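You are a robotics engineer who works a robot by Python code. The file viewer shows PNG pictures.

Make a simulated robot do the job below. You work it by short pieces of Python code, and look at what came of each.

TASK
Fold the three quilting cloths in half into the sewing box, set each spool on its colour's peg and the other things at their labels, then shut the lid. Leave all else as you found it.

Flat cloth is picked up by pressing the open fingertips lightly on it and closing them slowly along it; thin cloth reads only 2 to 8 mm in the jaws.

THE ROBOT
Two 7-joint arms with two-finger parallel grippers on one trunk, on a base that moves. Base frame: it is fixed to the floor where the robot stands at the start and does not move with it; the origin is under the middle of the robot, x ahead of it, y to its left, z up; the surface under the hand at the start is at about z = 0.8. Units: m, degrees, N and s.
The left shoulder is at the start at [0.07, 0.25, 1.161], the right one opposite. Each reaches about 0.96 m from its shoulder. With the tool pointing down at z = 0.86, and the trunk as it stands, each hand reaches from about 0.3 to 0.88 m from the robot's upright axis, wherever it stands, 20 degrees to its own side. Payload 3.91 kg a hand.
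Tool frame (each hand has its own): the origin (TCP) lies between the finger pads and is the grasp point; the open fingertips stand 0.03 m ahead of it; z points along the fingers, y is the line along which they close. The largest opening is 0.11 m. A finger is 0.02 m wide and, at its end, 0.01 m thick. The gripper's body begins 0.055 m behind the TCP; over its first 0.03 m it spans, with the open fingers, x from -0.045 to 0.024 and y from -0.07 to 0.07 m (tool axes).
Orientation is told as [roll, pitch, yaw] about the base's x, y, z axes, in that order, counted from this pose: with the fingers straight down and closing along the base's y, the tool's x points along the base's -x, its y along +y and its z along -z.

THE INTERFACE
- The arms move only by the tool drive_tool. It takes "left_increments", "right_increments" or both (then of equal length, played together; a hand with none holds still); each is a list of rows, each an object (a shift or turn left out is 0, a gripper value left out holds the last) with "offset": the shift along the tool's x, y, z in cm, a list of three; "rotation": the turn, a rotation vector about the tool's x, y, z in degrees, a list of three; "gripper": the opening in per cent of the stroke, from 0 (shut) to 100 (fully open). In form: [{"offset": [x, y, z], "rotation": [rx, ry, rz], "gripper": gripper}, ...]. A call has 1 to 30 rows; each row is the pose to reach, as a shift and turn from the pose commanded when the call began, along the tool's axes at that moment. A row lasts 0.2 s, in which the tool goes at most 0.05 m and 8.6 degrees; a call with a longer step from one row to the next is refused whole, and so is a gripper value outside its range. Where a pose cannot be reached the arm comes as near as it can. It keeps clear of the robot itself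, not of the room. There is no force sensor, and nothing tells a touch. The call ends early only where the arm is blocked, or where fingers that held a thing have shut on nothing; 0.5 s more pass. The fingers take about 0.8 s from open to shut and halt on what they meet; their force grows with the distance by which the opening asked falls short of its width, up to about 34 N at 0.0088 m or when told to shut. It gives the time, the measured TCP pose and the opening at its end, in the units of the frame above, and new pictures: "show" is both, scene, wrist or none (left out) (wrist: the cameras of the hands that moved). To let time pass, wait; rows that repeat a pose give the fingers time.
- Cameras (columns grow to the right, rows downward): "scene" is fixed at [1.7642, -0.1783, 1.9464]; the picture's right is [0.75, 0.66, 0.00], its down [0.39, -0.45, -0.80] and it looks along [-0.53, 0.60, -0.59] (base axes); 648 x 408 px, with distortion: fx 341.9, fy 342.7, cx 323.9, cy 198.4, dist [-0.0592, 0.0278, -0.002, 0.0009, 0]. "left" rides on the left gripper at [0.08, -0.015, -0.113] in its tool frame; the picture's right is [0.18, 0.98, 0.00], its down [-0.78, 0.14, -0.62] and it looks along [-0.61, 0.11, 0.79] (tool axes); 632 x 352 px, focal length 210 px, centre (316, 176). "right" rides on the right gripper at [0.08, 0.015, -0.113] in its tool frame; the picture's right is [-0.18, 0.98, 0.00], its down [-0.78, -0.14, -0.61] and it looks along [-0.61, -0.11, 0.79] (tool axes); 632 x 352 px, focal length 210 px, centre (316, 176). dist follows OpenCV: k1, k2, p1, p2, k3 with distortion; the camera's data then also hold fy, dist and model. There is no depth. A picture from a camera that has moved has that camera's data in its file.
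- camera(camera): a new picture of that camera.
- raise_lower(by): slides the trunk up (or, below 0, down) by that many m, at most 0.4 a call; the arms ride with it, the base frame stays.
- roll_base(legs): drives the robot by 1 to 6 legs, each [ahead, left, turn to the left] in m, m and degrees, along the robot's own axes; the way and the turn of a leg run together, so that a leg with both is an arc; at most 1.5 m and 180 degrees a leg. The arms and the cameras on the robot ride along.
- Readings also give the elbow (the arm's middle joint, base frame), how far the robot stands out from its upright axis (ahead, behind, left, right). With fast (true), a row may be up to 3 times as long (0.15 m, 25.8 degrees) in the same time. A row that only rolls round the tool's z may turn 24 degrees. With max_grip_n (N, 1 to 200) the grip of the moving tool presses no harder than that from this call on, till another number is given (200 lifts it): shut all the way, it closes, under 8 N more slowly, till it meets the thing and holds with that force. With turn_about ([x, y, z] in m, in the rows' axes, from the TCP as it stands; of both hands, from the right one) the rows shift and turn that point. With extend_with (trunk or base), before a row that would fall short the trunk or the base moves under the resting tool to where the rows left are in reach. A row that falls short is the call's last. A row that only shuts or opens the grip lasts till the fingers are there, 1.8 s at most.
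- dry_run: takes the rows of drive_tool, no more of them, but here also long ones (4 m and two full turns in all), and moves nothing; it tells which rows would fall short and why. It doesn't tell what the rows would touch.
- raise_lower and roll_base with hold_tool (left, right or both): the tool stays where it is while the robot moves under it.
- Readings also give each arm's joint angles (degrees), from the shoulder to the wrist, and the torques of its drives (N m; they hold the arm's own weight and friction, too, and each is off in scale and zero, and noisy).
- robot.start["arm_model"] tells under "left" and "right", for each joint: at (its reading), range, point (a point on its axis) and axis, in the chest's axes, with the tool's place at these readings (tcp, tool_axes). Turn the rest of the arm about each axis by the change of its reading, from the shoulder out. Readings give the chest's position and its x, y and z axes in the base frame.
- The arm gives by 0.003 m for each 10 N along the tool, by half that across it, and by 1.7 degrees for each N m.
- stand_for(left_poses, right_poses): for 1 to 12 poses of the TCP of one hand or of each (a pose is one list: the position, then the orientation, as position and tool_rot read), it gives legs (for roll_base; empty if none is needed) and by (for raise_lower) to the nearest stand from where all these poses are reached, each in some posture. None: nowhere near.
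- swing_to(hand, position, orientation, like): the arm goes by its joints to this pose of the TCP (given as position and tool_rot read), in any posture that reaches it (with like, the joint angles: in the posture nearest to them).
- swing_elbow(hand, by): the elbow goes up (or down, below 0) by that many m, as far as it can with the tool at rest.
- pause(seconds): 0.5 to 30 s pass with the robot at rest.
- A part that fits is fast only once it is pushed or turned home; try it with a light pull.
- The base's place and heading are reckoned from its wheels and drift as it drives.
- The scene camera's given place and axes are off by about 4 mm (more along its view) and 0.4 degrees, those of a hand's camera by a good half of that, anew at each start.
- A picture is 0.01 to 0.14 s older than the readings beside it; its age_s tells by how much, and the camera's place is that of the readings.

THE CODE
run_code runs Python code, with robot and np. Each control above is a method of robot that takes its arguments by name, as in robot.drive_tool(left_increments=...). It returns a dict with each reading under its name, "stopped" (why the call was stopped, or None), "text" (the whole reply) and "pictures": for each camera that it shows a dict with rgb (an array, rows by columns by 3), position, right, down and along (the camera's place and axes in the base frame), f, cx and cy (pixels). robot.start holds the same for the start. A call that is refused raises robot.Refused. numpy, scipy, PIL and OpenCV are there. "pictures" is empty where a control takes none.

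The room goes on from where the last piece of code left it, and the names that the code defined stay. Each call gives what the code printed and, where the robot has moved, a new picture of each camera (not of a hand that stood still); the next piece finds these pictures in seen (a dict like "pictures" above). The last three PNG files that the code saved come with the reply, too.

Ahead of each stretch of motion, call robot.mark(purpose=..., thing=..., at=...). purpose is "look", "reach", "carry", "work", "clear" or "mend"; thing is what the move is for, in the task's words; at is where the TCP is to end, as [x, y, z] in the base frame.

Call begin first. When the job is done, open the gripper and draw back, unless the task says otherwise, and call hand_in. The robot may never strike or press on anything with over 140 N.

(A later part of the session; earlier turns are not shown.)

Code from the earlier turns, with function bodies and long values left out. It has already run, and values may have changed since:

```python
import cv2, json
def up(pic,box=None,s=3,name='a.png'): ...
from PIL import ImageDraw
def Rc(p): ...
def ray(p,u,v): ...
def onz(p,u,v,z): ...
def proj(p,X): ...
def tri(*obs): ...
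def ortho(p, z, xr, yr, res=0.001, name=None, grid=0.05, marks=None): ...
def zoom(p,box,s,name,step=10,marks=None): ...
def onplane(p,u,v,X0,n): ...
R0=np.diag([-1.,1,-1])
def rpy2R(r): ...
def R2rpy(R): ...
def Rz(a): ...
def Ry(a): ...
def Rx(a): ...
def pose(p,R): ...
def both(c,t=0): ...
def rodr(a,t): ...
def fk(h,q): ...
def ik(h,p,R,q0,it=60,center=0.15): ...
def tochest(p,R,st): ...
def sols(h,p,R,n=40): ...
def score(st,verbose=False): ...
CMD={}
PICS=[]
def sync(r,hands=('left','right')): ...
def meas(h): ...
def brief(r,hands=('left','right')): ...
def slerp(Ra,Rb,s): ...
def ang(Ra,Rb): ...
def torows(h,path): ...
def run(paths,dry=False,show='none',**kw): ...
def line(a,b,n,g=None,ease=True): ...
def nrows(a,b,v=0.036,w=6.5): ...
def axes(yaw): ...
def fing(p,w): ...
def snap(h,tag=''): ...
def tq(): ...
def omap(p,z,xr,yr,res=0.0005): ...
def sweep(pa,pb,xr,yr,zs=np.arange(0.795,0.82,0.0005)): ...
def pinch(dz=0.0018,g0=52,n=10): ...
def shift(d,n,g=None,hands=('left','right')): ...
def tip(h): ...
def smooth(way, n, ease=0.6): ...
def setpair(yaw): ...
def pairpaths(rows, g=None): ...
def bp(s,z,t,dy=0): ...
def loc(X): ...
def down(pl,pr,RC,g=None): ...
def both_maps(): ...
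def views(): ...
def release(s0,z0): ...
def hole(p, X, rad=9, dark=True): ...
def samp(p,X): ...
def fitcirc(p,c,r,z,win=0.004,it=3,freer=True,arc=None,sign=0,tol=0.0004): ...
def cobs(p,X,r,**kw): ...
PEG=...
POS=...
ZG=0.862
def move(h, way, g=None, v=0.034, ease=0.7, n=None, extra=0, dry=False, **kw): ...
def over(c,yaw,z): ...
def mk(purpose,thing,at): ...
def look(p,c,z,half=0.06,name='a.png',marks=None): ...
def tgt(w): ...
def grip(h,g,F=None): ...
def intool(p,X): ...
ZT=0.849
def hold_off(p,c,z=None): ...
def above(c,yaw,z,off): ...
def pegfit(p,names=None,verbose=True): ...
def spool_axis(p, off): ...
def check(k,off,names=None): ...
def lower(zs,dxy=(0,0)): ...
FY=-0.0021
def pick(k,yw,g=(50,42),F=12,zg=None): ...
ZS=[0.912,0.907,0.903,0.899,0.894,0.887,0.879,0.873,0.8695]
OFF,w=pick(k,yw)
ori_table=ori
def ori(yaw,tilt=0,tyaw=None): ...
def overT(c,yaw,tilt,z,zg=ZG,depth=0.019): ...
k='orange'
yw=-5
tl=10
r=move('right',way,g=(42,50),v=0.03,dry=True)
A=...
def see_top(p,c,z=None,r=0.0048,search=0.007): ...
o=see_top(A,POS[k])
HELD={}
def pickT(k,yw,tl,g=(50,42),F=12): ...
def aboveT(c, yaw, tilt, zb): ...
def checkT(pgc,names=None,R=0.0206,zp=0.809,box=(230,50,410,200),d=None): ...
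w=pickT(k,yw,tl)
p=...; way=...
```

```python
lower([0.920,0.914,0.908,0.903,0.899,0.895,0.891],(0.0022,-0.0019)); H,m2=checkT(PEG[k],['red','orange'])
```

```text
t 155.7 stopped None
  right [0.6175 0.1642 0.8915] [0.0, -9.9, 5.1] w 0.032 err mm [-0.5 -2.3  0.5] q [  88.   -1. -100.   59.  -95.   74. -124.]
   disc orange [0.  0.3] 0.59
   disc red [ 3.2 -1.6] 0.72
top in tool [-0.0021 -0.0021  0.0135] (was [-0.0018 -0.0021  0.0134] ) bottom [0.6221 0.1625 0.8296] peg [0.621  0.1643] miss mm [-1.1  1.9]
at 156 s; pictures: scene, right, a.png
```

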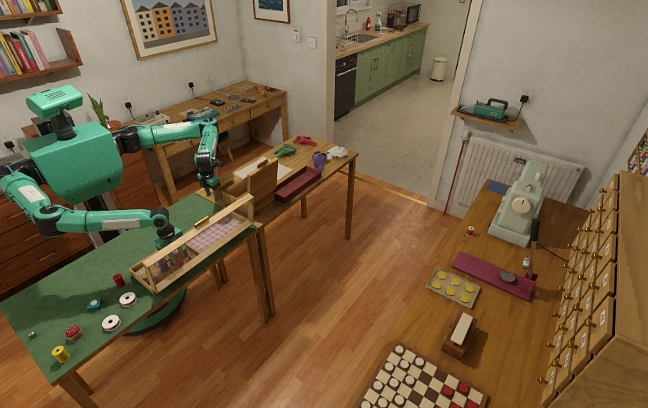

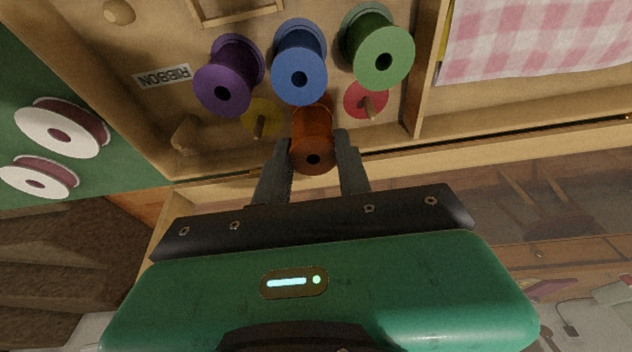

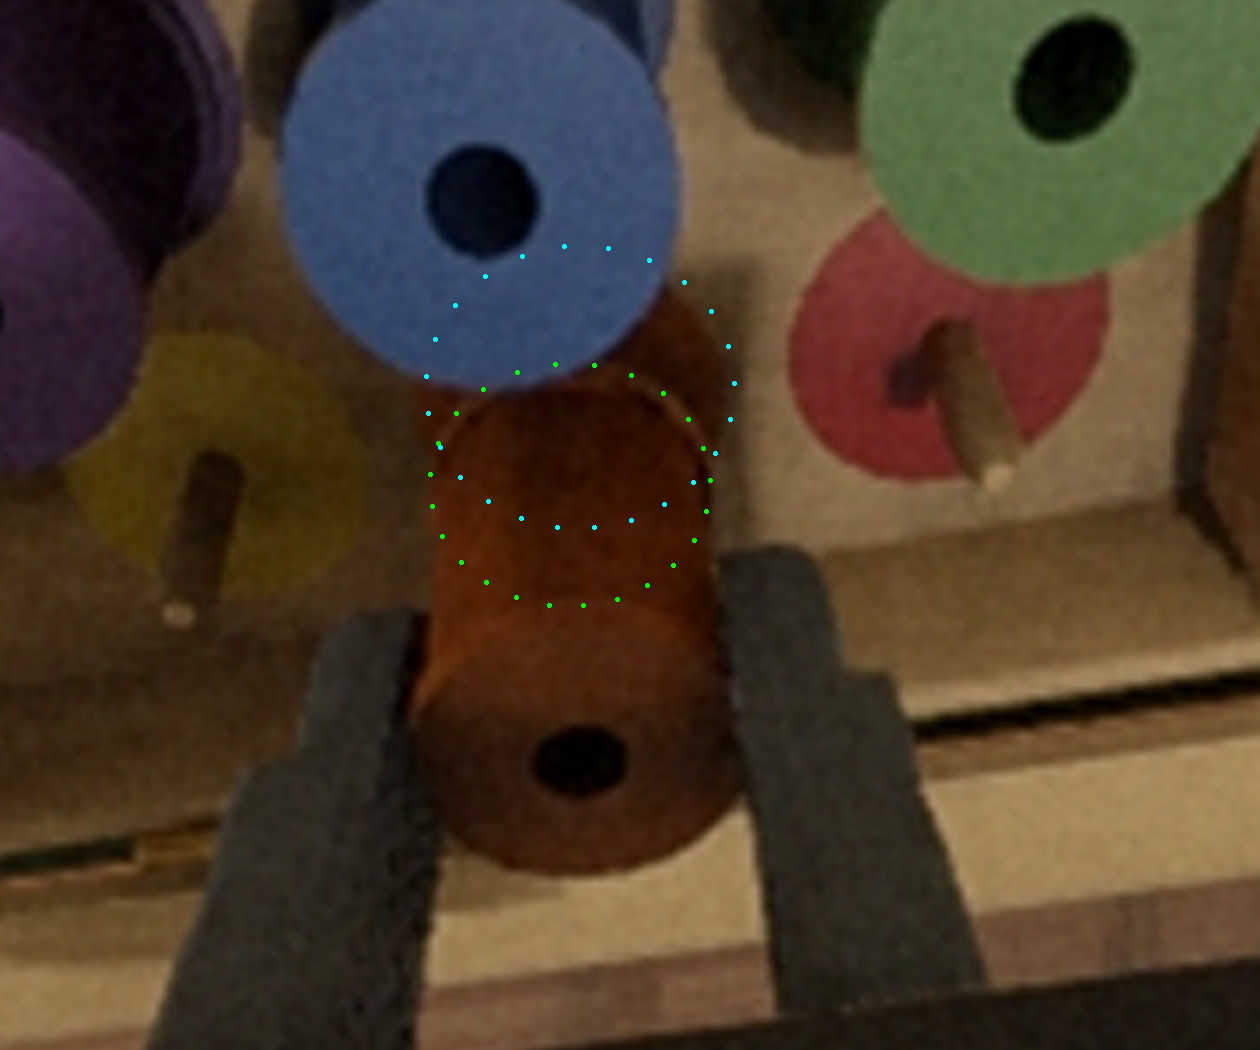

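```python
lower([0.884,0.877,0.872,0.8695],(0.0002,0.0005))
PEG5={'red':np.array(PEG['red'])+[0.0031,-0.0014],'orange':np.array(PEG['orange'])+[0.0028,-0.0018],'yellow':np.array(PEG['yellow'])+[0.0028,-0.0022]}
PEG85=dict(PEG); PEG={n:list(v) for n,v in PEG5.items()}
H,m2=checkT(PEG[k],['red'])
mk('clear','orange spool',list(CMD['right'][0][:2])+[0.91])
grip('right',40)
H2=snap('right'); zoom(H2,(200,50,430,200),6,'b.png',step=0)
p=CMD['right'][0]; k='red'; yw=5; POS[k]=[0.5105,-0.061]
mk('reach','red spool',overT(POS[k],yw,tl,ZG))
way=[[p[0],p[1],0.90,5,tl],[p[0]-0.02,p[1]-0.02,0.925,5,tl],[0.53,-0.025,0.925,5,tl],tgt(overT(POS[k],yw,tl,0.903))]
move('right',way,g=(40,50),v=0.03)
A=snap('right'); o=see_top(A,POS[k],ZT); print(o); look(A,o[0],ZT,name='c.png')
```

```text
t 156.7 stopped None
  right [0.6181 0.1653 0.8703] [0.0, -9.9, 5.1] w 0.032 err mm [-0.1 -1.7  0.8] q [  86.   -2. -101.   58.  -96.   73. -124.]
   disc red [ 0.1 -0.4] 0.73
top in tool [-0.0022 -0.0022  0.0135] (was [-0.0018 -0.0021  0.0134] ) bottom [0.6228 0.1634 0.8084] peg [0.6223 0.1628] miss mm [-0.4 -0.6]
t 157.3 stopped None
  right [0.6177 0.1651 0.8701] [0.0, -9.8, 5.1] w 0.044 err mm [-0.5 -1.9  0.6] q [  86.   -2. -101.   58.  -96.   73. -124.]
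t 159.9 stopped None
  right [ 0.5062 -0.0593  0.9035] [0.2, -10.1, 4.9] w 0.056 err mm [-1.6 -1.7  1. ] q [  93.   36. -104.  104. -100.   73. -115.]
(array([ 0.5109, -0.0604,  0.849 ]), np.float64(0.004963590010757957), 1.0)
at 160 s; pictures: scene, right, a.png, b.png, c.png
```

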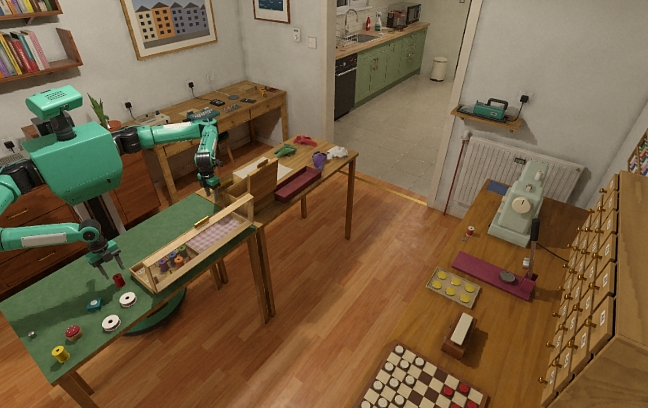

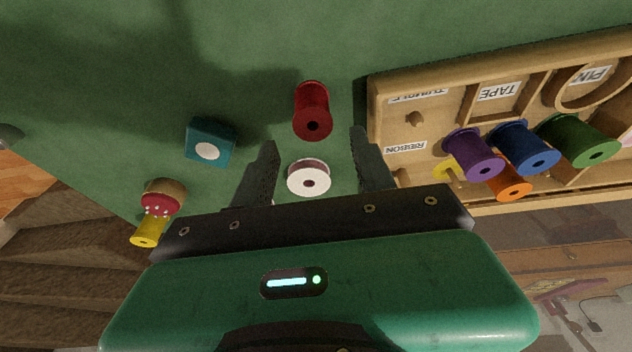

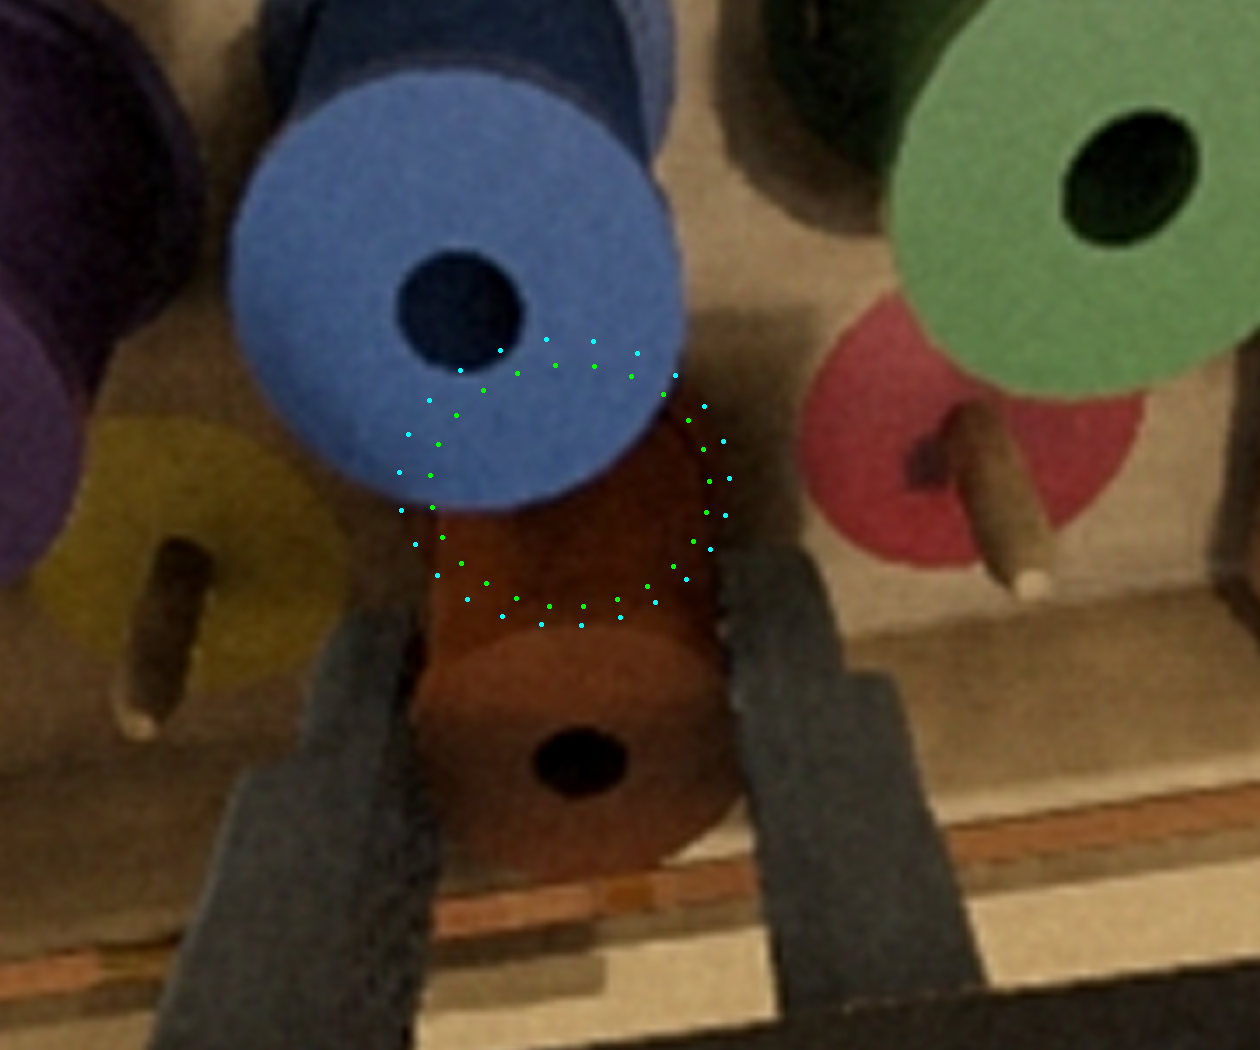

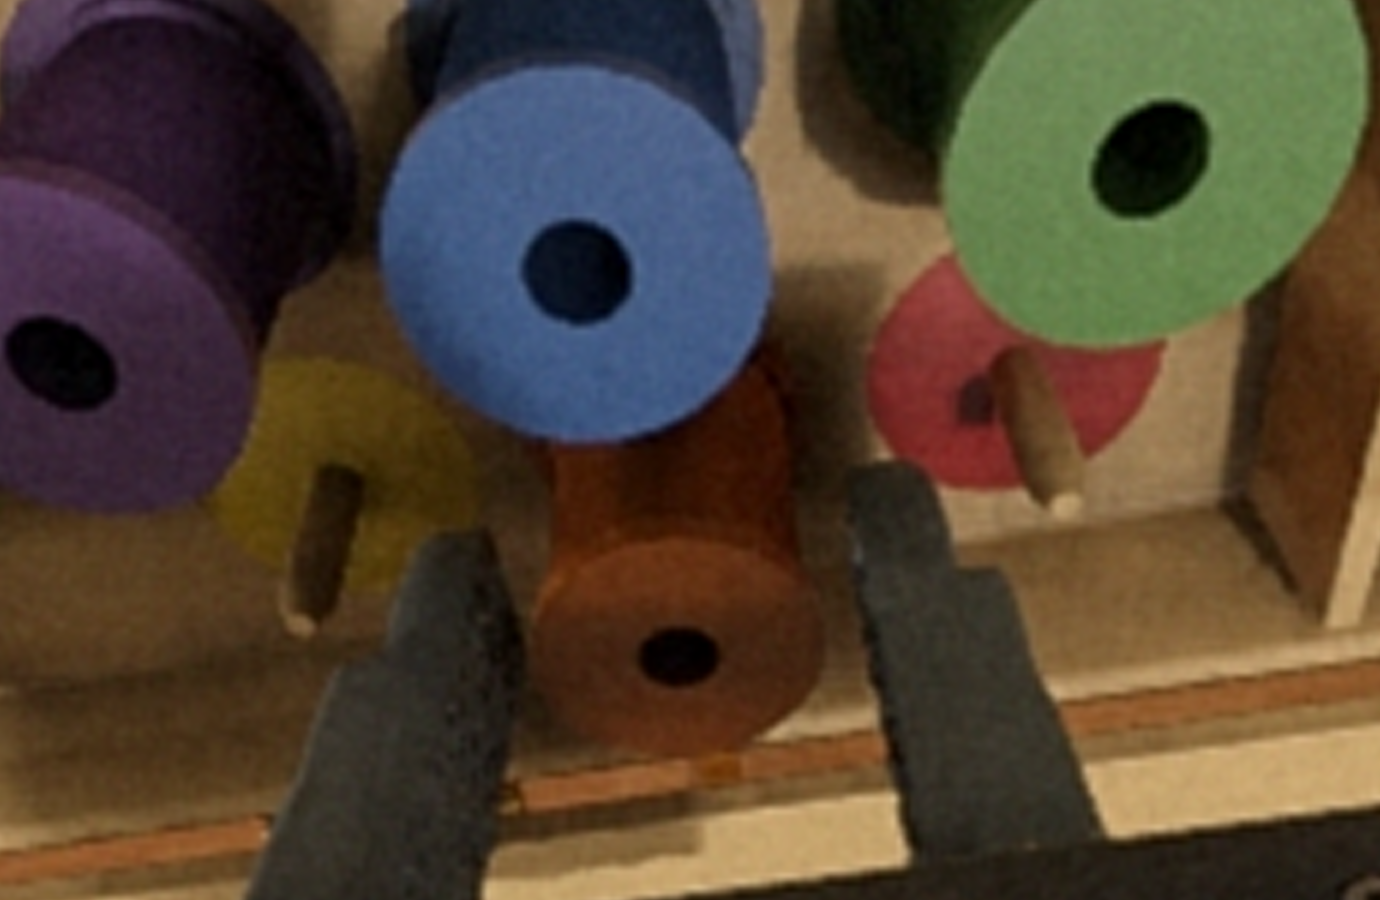

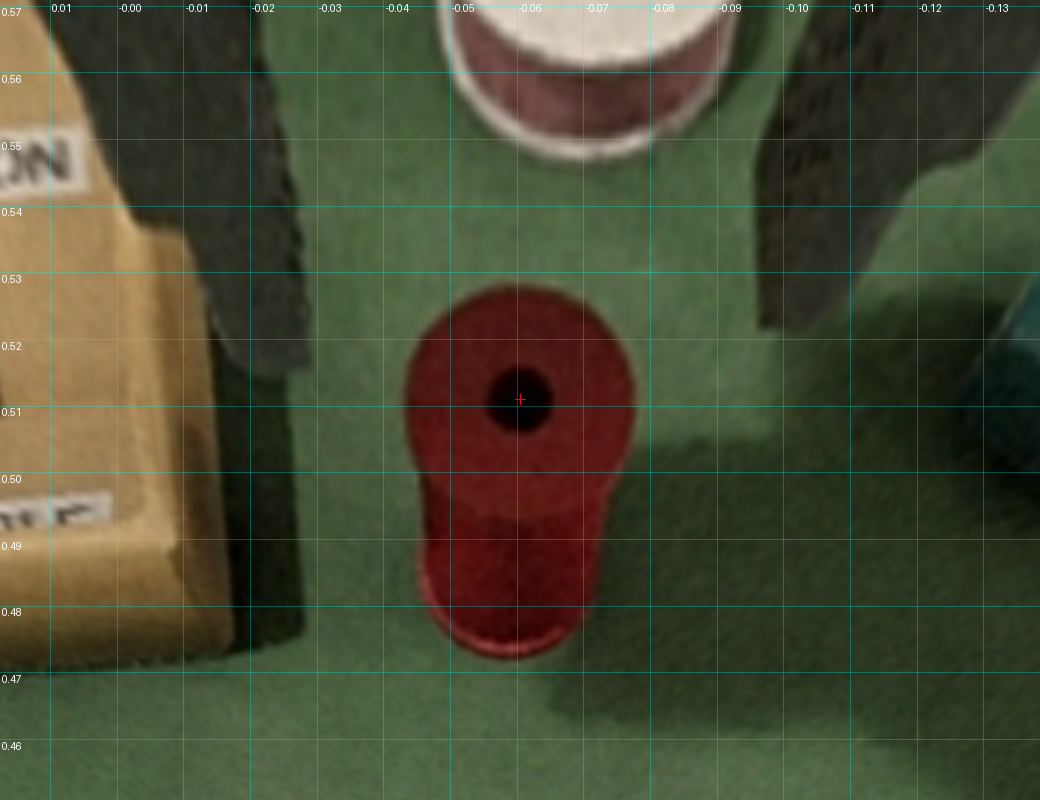

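```python
# near-row holes as landmarks, from the picture taken while seating the orange spool
REF={n:see_top(H,np.array(PEG85[n])+[0.002,-0.001],0.858)[0][:2] for n in ('purple','blue','green')}
REF['orange']=see_top(H2,PEG['orange'],0.858)[0][:2]; print(REF)
def holes(p,names):
    D=[]
    for n in names:
        o=see_top(p,REF[n],0.858,search=0.004)
        if o: print('   hole',n,np.round((o[0][:2]-REF[n])*1000,1),round(o[2],2)); D.append(o[0][:2]-REF[n])
    return np.mean(D,0)
POS[k]=o[0][:2]
w=pickT(k,yw,tl)
if 0.03<w<0.038:
    p=CMD['right'][0]; e=tgt(aboveT(PEG[k],5,tl,0.864))
    mk('carry','red spool',aboveT(PEG[k],5,tl,0.809))
    way=[[p[0],p[1]+0.002,0.905,yw,tl],[p[0]+0.008,p[1]+0.04,0.942,yw,tl],[e[0]-0.03,e[1]-0.045,0.945,5,tl],[e[0]-0.002,e[1]-0.002,0.936,5,tl],e]
    if 'every row' in move('right',way,v=0.028,dry=True)['text']:
        move('right',way,v=0.028)
        H,miss=checkT(PEG[k],['red']); holes(H,['green','blue','purple','orange'])
```

```text
{'purple': array([0.5771, 0.1088]), 'blue': array([0.5733, 0.1589]), 'green': array([0.5683, 0.2098]), 'orange': array([0.6222, 0.1635])}
t 161.1 stopped None
  right [ 0.5077 -0.0588  0.8619] [0.0, -9.9, 5.0] w 0.046 err mm [-0.6 -1.8  0.4] q [  90.   35. -106.  102. -103.   70. -114.]
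t 162.6 stopped None
  right [ 0.5073 -0.0592  0.8624] [0.0, -9.8, 5.0] w 0.0322 err mm [-1.  -2.2  0.9] q [  90.   35. -106.  102. -103.   70. -114.]
held (array([ 0.5105, -0.0612,  0.849 ]), np.float64(0.005030481706289057), 1.0)
tri (array([ 0.5118, -0.0609,  0.8477]), [0.0004, 0.0004])
[-0.0007 -0.0023  0.0137] [ 0.1702 -0.      0.9854]
every row is in reach
t 165.7 stopped None
  right [0.6151 0.2151 0.927 ] [-0.2, -10.0, 5.0] w 0.0322 err mm [-0.5 -1.5  1.1] q [  90.   -8.  -98.   52.  -93.   78. -124.]
   disc red [-0.3 -0. ] 0.77
top in tool [-0.001  -0.0023  0.0138] (was [-0.0007 -0.0023  0.0137] ) bottom [0.6189 0.2129 0.8646] peg [0.618 0.213] miss mm [-0.9  0.1]
   hole green [-0.4 -0.2] 0.91
   hole blue [-0.4  0. ] 1.0
   hole purple [-0.5  0.1] 1.0
   hole orange [-0.6 -0.1] 1.0
at 166 s; pictures: scene, right, a.png
```

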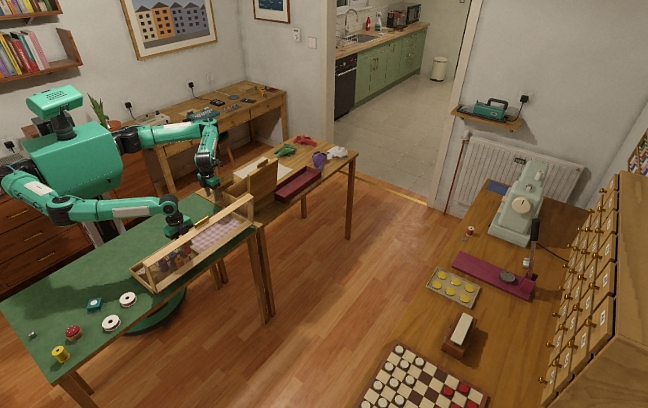

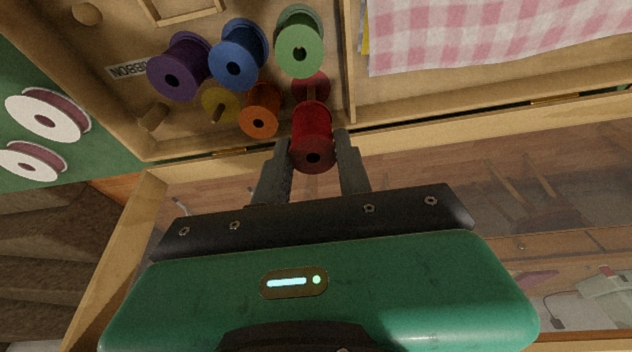

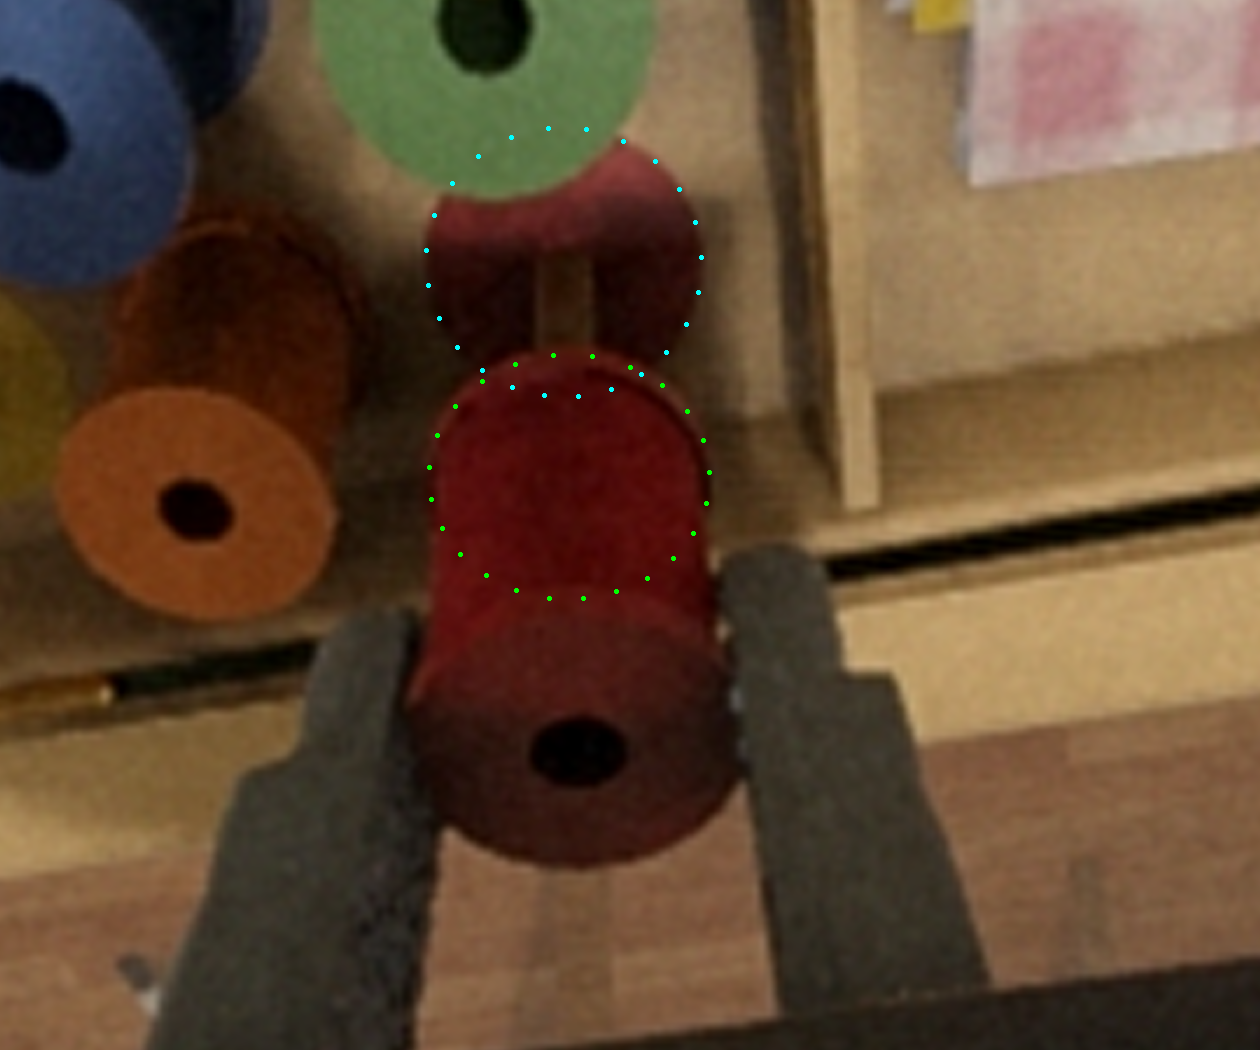

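```python
ZS2=[0.920,0.913,0.907,0.903,0.899,0.894,0.887,0.879,0.873,0.870]
lower(ZS2,(-0.0004,0.0003)); H,m2=checkT(PEG[k],d=holes(snap('right'),['green','blue','purple','orange']))
```

```text
t 168.2 stopped None
  right [0.615  0.2154 0.8709] [-0.2, -10.1, 5.0] w 0.0322 err mm [-0.2 -1.5  0.9] q [  86.   -9. -101.   50.  -95.   74. -124.]
   hole green [-0.2 -0.4] 1.0
   hole blue [-0.2 -0.2] 1.0
   hole purple [-0.2 -0.2] 1.0
   hole orange [-0.3 -0.4] 1.0
top in tool [-0.001  -0.0022  0.0138] (was [-0.0007 -0.0023  0.0137] ) bottom [0.6189 0.2133 0.8085] peg [0.6181 0.2127] miss mm [-0.8 -0.7]
at 168 s; pictures: scene, right, a.png
```

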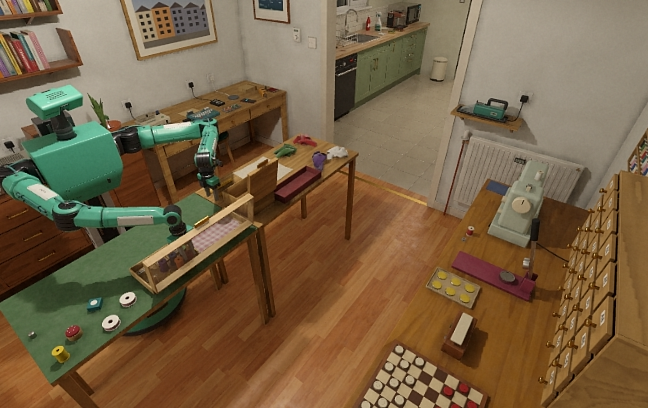

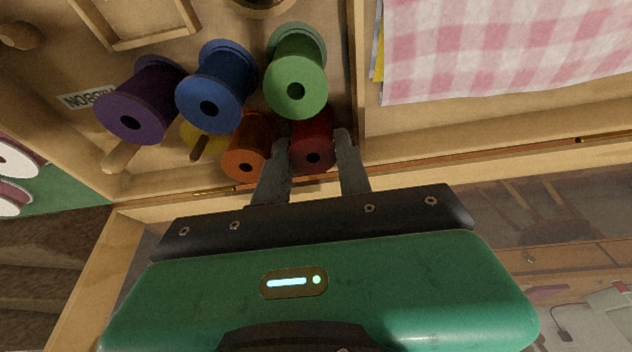

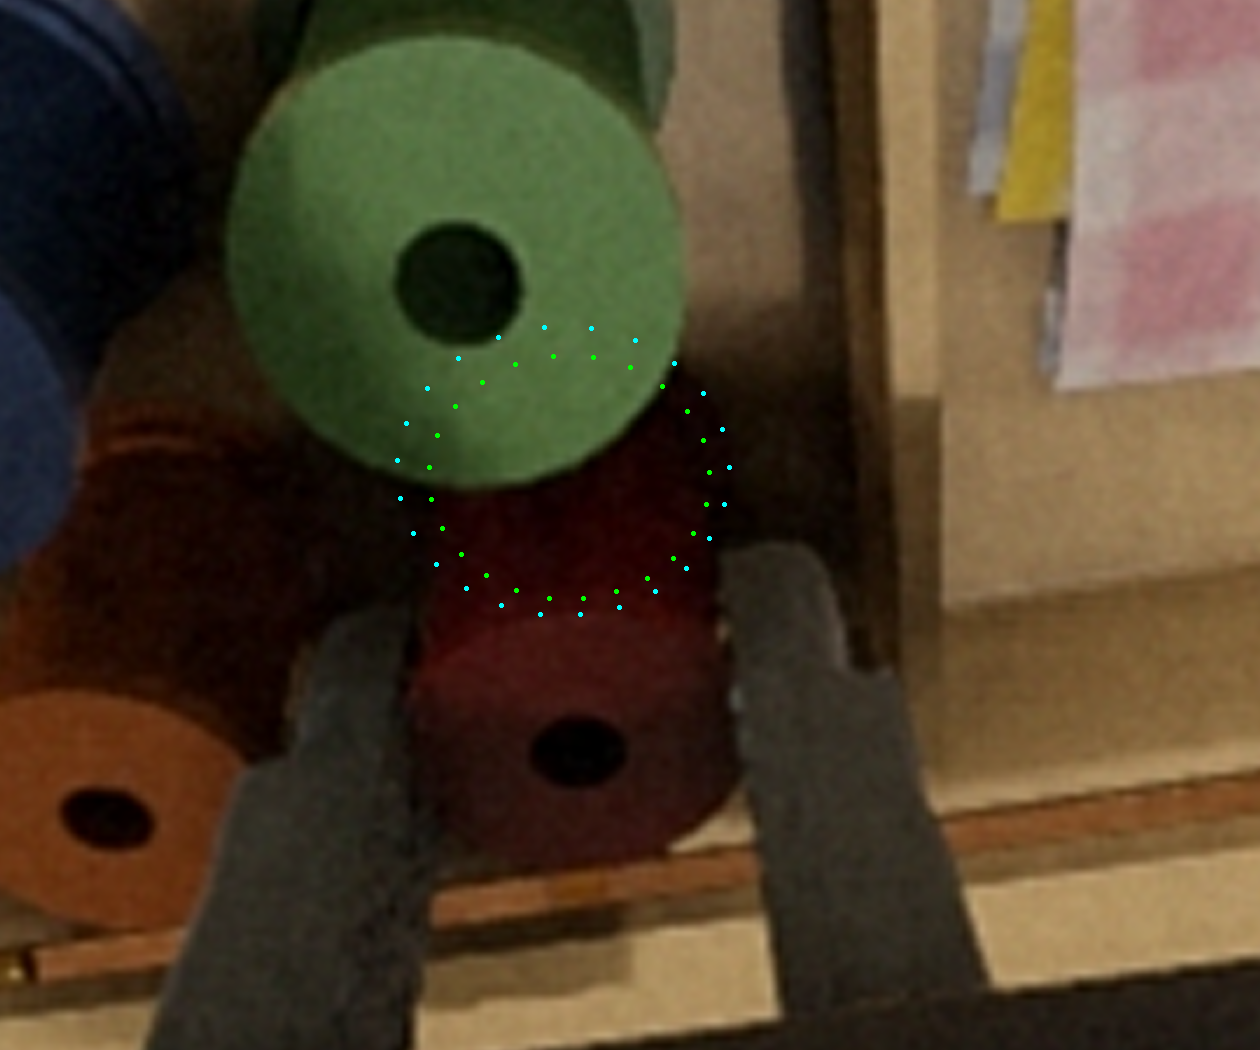

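```python
mk('clear','red spool',list(CMD['right'][0][:2])+[0.91])
grip('right',35)
p=CMD['right'][0]
run({'right':[(np.r_[p[:2],z],CMD['right'][1],None) for z in (0.875,0.885,0.898)]})
k='yellow'; yw=-10; POS[k]=[0.690,-0.342]
mk('reach','yellow spool',overT(POS[k],yw,tl,ZG))
way=[[p[0]-0.012,p[1]-0.02,0.923,5,tl],[0.595,-0.02,0.93,2,tl],[0.665,-0.28,0.925,-8,tl],tgt(overT(POS[k],yw,tl,0.903))]
if 'every row' in move('right',way,g=(35,50),v=0.033,dry=True)['text']:
    move('right',way,g=(35,50),v=0.033)
    A=snap('right'); o=see_top(A,POS[k],ZT); print(o); look(A,o[0],ZT,name='c.png'); up(snap('scene'),(110,220,230,310),9,'b.png')
```

```text
t 168.5 stopped None
  right [0.6148 0.2153 0.8708] [-0.3, -10.0, 5.0] w 0.0382 err mm [-0.4 -1.6  0.8] q [  86.   -9. -101.   50.  -95.   74. -124.]
t 169.5 stopped None
  right [0.6145 0.2156 0.8989] [-0.2, -10.0, 5.0] w 0.0382 err mm [-0.7 -1.3  0.9] q [  88.   -8. -100.   51.  -94.   76. -124.]
every row is in reach
t 174.2 stopped None
  right [ 0.6866 -0.3388  0.903 ] [0.4, -10.0, -10.0] w 0.0532 err mm [-1.3 -1.   0.5] q [  89.   41. -100.   58.  -90.   72. -152.]
(array([ 0.6885, -0.3414,  0.849 ]), np.float64(0.0049595817911018214), 1.0)
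at 174 s; pictures: scene, right, c.png, b.png
```

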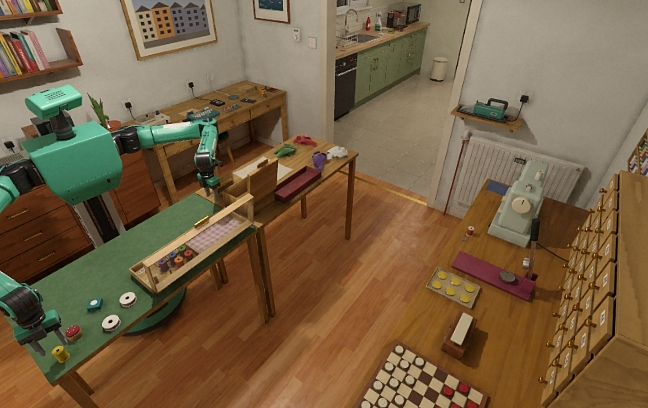

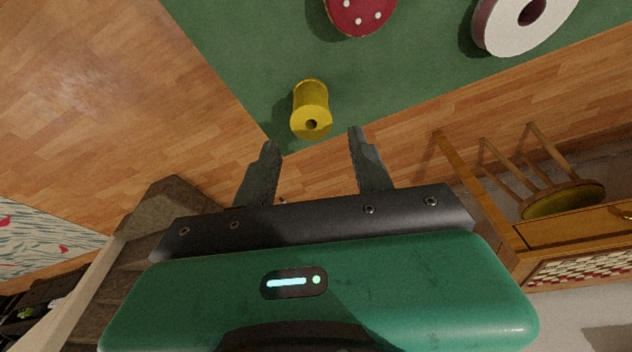

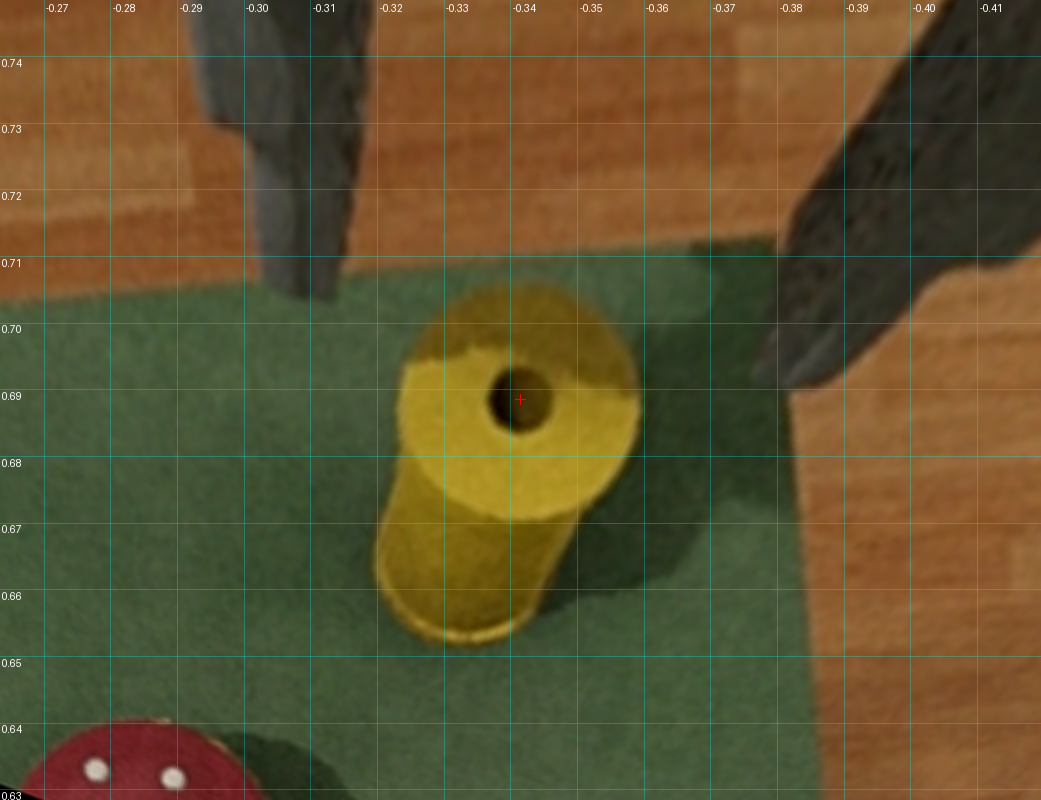

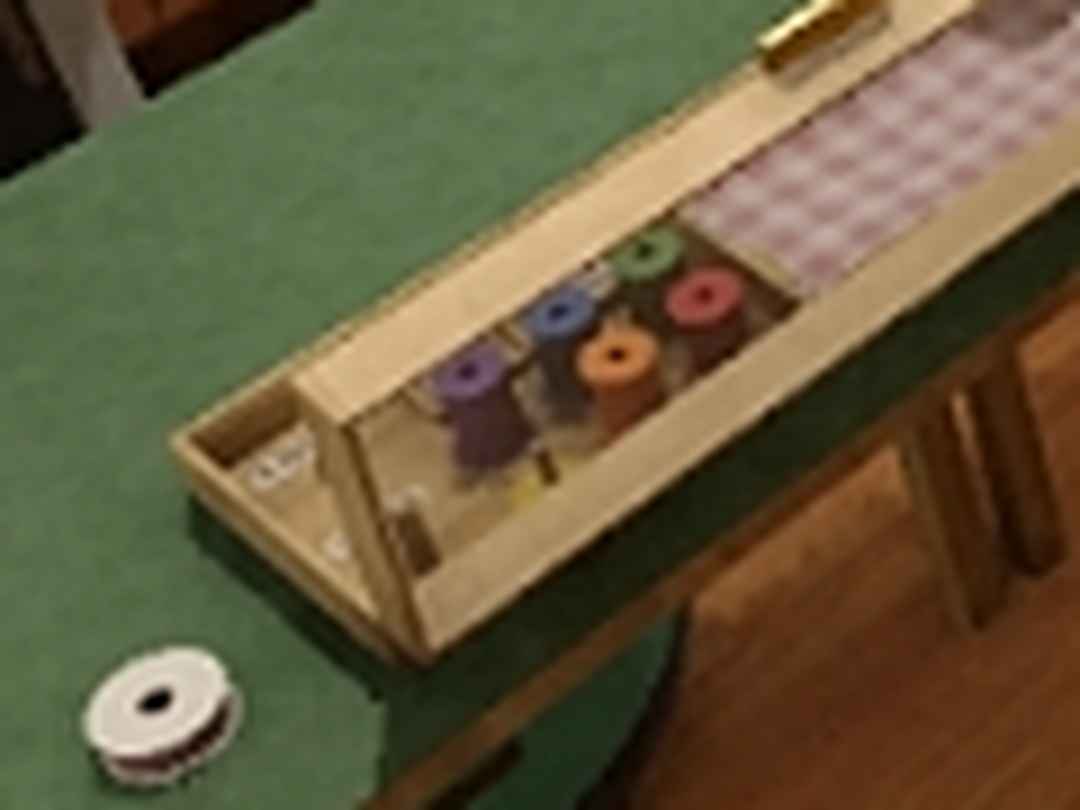

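```python
POS[k]=o[0][:2]
w=pickT(k,yw,tl)
if 0.03<w<0.038:
    p=CMD['right'][0]; e=tgt(aboveT(PEG[k],5,tl,0.864))
    mk('carry','yellow spool',aboveT(PEG[k],5,tl,0.809))
    way=[[p[0],p[1]+0.002,0.905,yw,tl],[p[0]-0.012,p[1]+0.04,0.94,yw,tl],[0.605,-0.07,0.948,1,tl],[0.605,0.06,0.946,5,tl],[e[0]-0.002,e[1]-0.003,0.936,5,tl],e]
    if 'every row' in move('right',way,v=0.03,dry=True)['text']:
        move('right',way,v=0.03)
        d=holes(snap('right'),['green','blue','purple','orange']); H,miss=checkT(PEG[k],d=d); print(pegfit(H,['yellow']))
```

```text
t 175.5 stopped None
  right [ 0.6852 -0.3385  0.862 ] [0.2, -9.8, -10.0] w 0.0472 err mm [-1.2 -1.4  0.5] q [  85.   40. -100.   56.  -90.   68. -153.]
t 176.9 stopped None
  right [ 0.685  -0.3381  0.8618] [-0.1, -9.8, -9.9] w 0.0324 err mm [-1.4 -1.   0.3] q [  85.   40. -100.   56.  -90.   68. -152.]
held (array([ 0.6884, -0.341 ,  0.849 ]), np.float64(0.00499869715429764), 1.0)
tri (array([ 0.689 , -0.3414,  0.8483]), [0.0002, 0.0002])
[-0.0016 -0.0022  0.0133] [0.1702 0.0017 0.9854]
every row is in reach
t 181.7 stopped None
  right [0.623  0.1153 0.9258] [0.0, -10.0, 4.8] w 0.0322 err mm [-0.  -1.4  0.5] q [  91.    6.  -99.   66.  -94.   76. -124.]
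   hole green [0.  0.7] 1.0
   hole blue [0.1 0.7] 1.0
   hole purple [0.2 0.6] 1.0
   hole orange [-0.1  0.8] 1.0
top in tool [-0.0015 -0.0021  0.0133] (was [-0.0016 -0.0022  0.0133] ) bottom [0.6271 0.1136 0.864 ] peg [0.6265 0.1141] miss mm [-0.6  0.5]
   disc yellow [0.9 0.2] 0.68
[0.0009 0.0002]
at 182 s; pictures: scene, right, a.png
```

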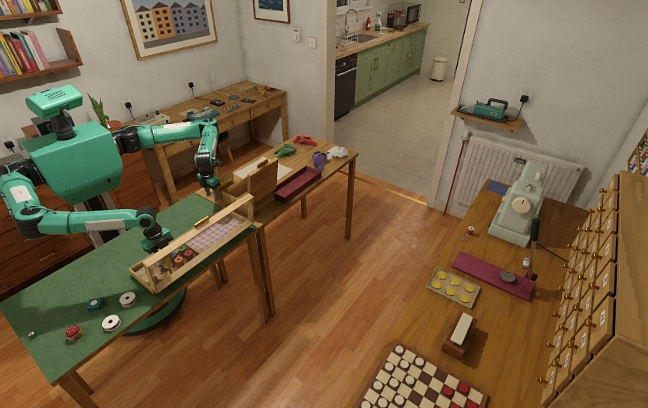

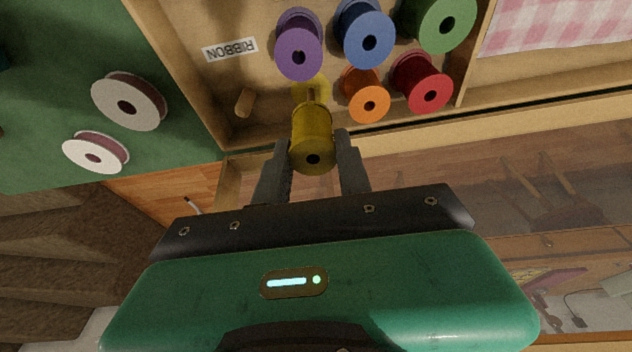

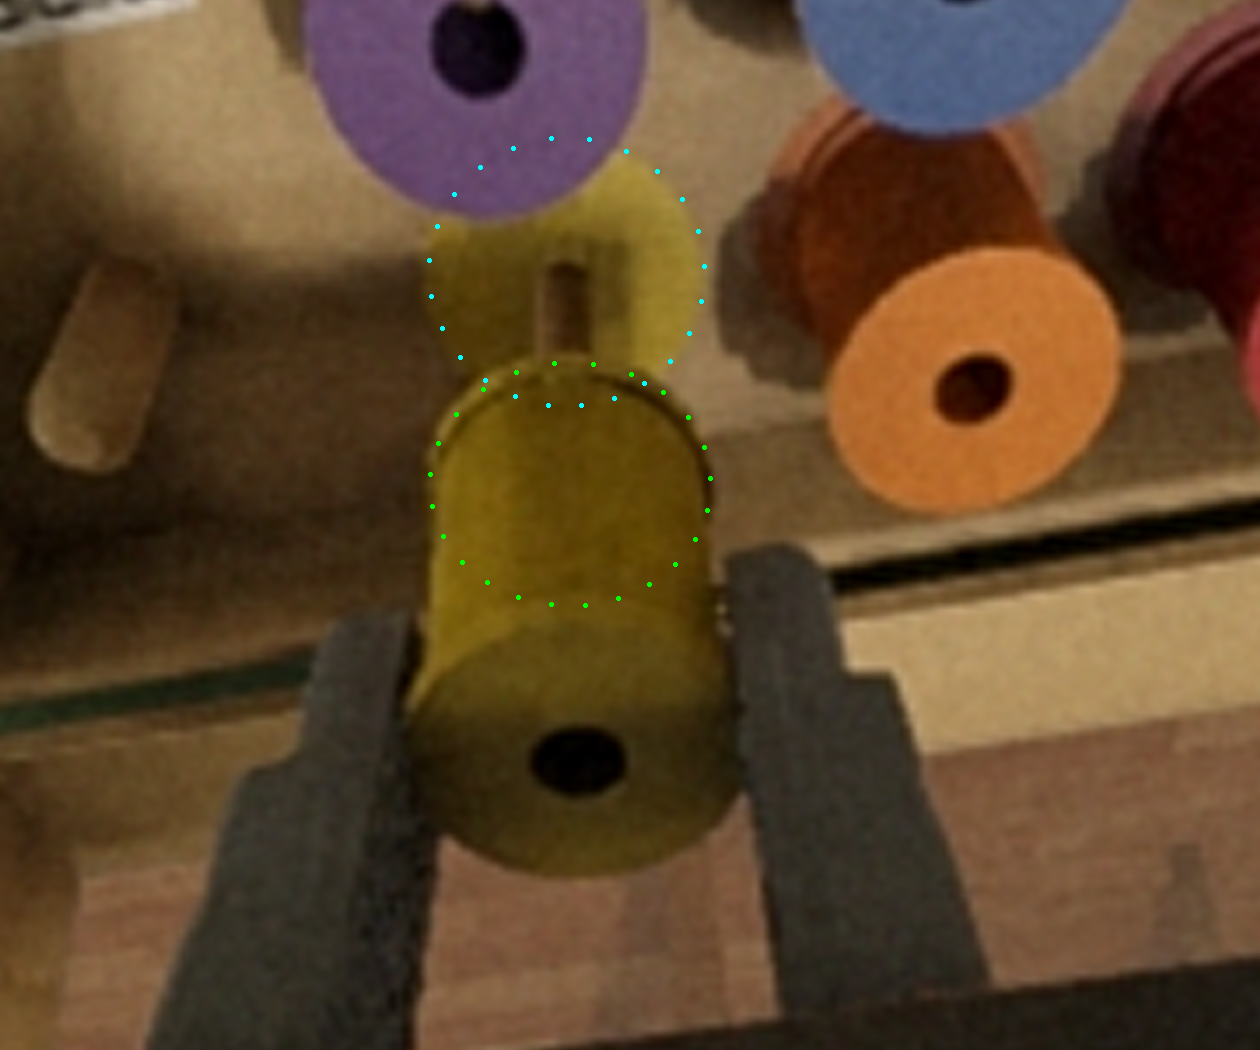

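```python
HY1=H
lower(ZS2,(0.0002,0.0003)); H,m2=checkT(PEG[k],d=holes(snap('right'),['green','blue','purple','orange'])); HY2=H
```

```text
t 184.2 stopped None
  right [0.6226 0.1152 0.8709] [-0.2, -9.9, 4.8] w 0.032 err mm [-0.6 -1.8  0.9] q [  87.    5. -101.   64.  -96.   72. -124.]
   hole green [0.2 0.5] 1.0
   hole blue [0.3 0.5] 1.0
   hole purple [0.3 0.3] 1.0
   hole orange [0.2 0.6] 1.0
top in tool [-0.002  -0.0022  0.0133] (was [-0.0016 -0.0022  0.0133] ) bottom [0.6271 0.1132 0.8091] peg [0.6268 0.1139] miss mm [-0.4  0.7]
at 184 s; pictures: scene, right, a.png
```

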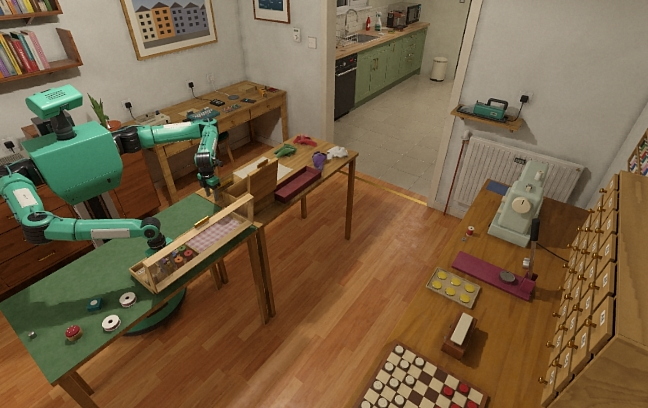

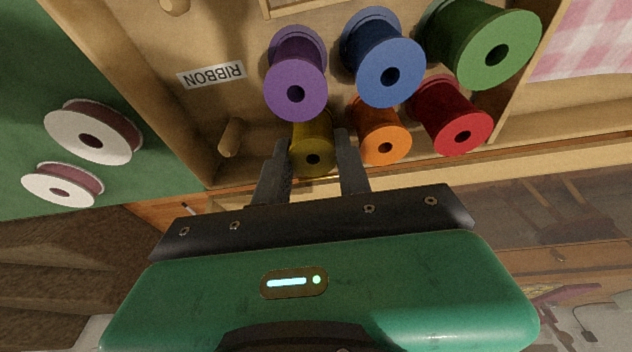

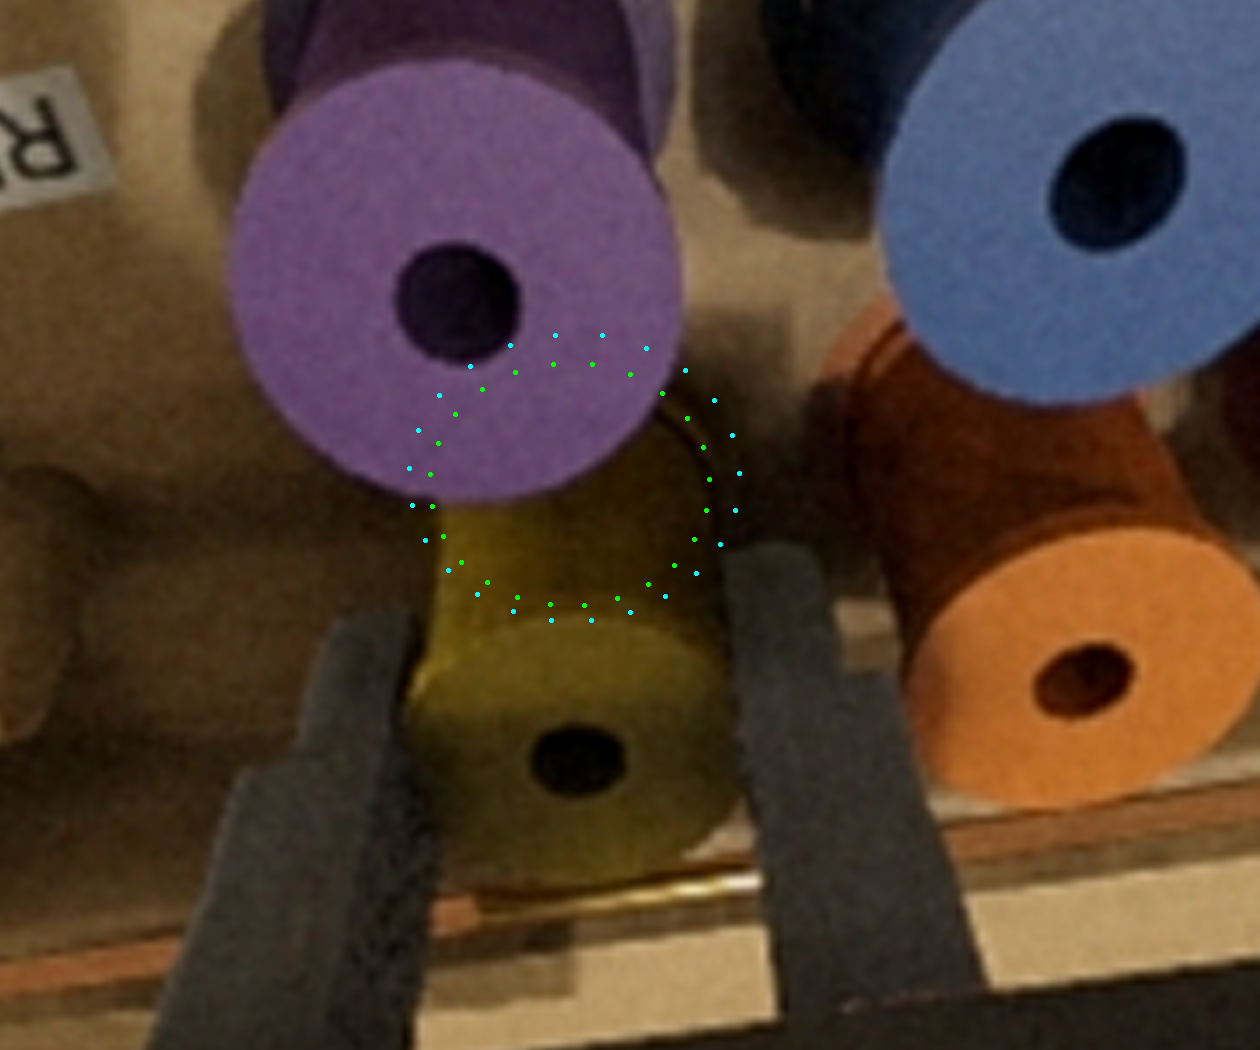

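```python
RP=[p for p in PICS if p['hand']=='right']
for i,p in enumerate(RP): print(i,np.round(p['tp'],3),np.round(R2rpy(p['tR'])))
```

```text
0 [0.413 0.042 1.092] [ 0.  0. -0.]
1 [0.296 0.268 0.937] [  0.  -0. -87.]
2 [0.305 0.268 0.841] [  0.  -0. -87.]
3 [0.305 0.267 0.833] [  0.  -0. -87.]
4 [0.305 0.267 0.833] [  0.   0. -87.]
5 [0.305 0.268 1.002] [ -0.   0. -87.]
6 [0.603 0.306 0.948] [ 30.  -0. -85.]
7 [0.494 0.295 0.854] [ 16.   0. -85.]
8 [0.461 0.292 0.966] [ -0.   0. -85.]
9 [ 0.327 -0.038  0.925] [  0.   0. -87.]
10 [ 0.335 -0.046  0.832] [  0.  -0. -86.]
11 [ 0.335 -0.045  0.832] [  0.   0. -86.]
12 [ 0.334 -0.045  1.012] [  0.   1. -86.]
13 [0.608 0.305 0.964] [ 30.   0. -85.]
14 [0.496 0.295 0.858] [ 16.  -0. -85.]
15 [0.462 0.291 0.966] [  0.   0. -84.]
16 [ 0.358 -0.352  0.925] [  0.   0. -86.]
17 [ 0.363 -0.355  0.833] [  0.   0. -85.]
18 [ 0.364 -0.355  0.833] [  0.   0. -85.]
19 [ 0.363 -0.354  0.833] [  0.   0. -85.]
20 [ 0.362 -0.355  1.02 ] [  0.   0. -85.]
21 [0.607 0.305 0.964] [ 30.   0. -85.]
22 [0.497 0.294 0.86 ] [ 18.   0. -85.]
23 [0.462 0.291 0.966] [  0.   0. -85.]
24 [0.411 0.208 0.906] [  0.   0. -85.]
25 [0.412 0.208 0.862] [  0.   0. -85.]
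26 [0.412 0.208 0.862] [  0.  -0. -85.]
27 [0.575 0.112 0.916] [  0.  -0. -85.]
28 [0.576 0.111 0.893] [  0.  -0. -85.]
29 [0.577 0.111 0.871] [  0.  -0. -85.]
30 [ 0.408 -0.097  0.902] [ -0.  -0. -85.]
31 [ 0.408 -0.097  0.902] [ -0.  -0. -85.]
32 [ 0.408 -0.097  0.862] [  0.   0. -85.]
33 [0.568 0.212 0.916] [  0.   0. -85.]
34 [0.567 0.212 0.871] [  0.   0. -85.]
35 [ 0.574 -0.362  0.902] [ -0.  -0. -85.]
36 [ 0.571 -0.363  0.862] [ -0.   0. -85.]
37 [0.572 0.162 0.918] [  0.   0. -85.]
38 [0.572 0.161 0.871] [ -0.   0. -85.]
39 [ 0.52  -0.289  0.903] [  0. -10.  -5.]
40 [ 0.523 -0.291  0.862] [  0. -10.  -5.]
41 [0.616 0.167 0.927] [  0. -10.   5.]
42 [0.618 0.164 0.892] [  0. -10.   5.]
43 [0.618 0.165 0.87 ] [  0. -10.   5.]
44 [0.618 0.165 0.87 ] [  0. -10.   5.]
45 [ 0.506 -0.059  0.904] [  0. -10.   5.]
46 [ 0.507 -0.059  0.862] [  0. -10.   5.]
47 [0.615 0.215 0.927] [ -0. -10.   5.]
48 [0.615 0.215 0.871] [ -0. -10.   5.]
49 [0.615 0.215 0.871] [ -0. -10.   5.]
50 [ 0.687 -0.339  0.903] [  0. -10. -10.]
51 [ 0.685 -0.338  0.862] [ -0. -10. -10.]
52 [0.623 0.115 0.926] [  0. -10.   5.]
53 [0.623 0.115 0.926] [  0. -10.   5.]
54 [0.623 0.115 0.871] [ -0. -10.   5.]
55 [0.623 0.115 0.871] [ -0. -10.   5.]
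at 184 s; pictures: none, as the robot has not moved
```

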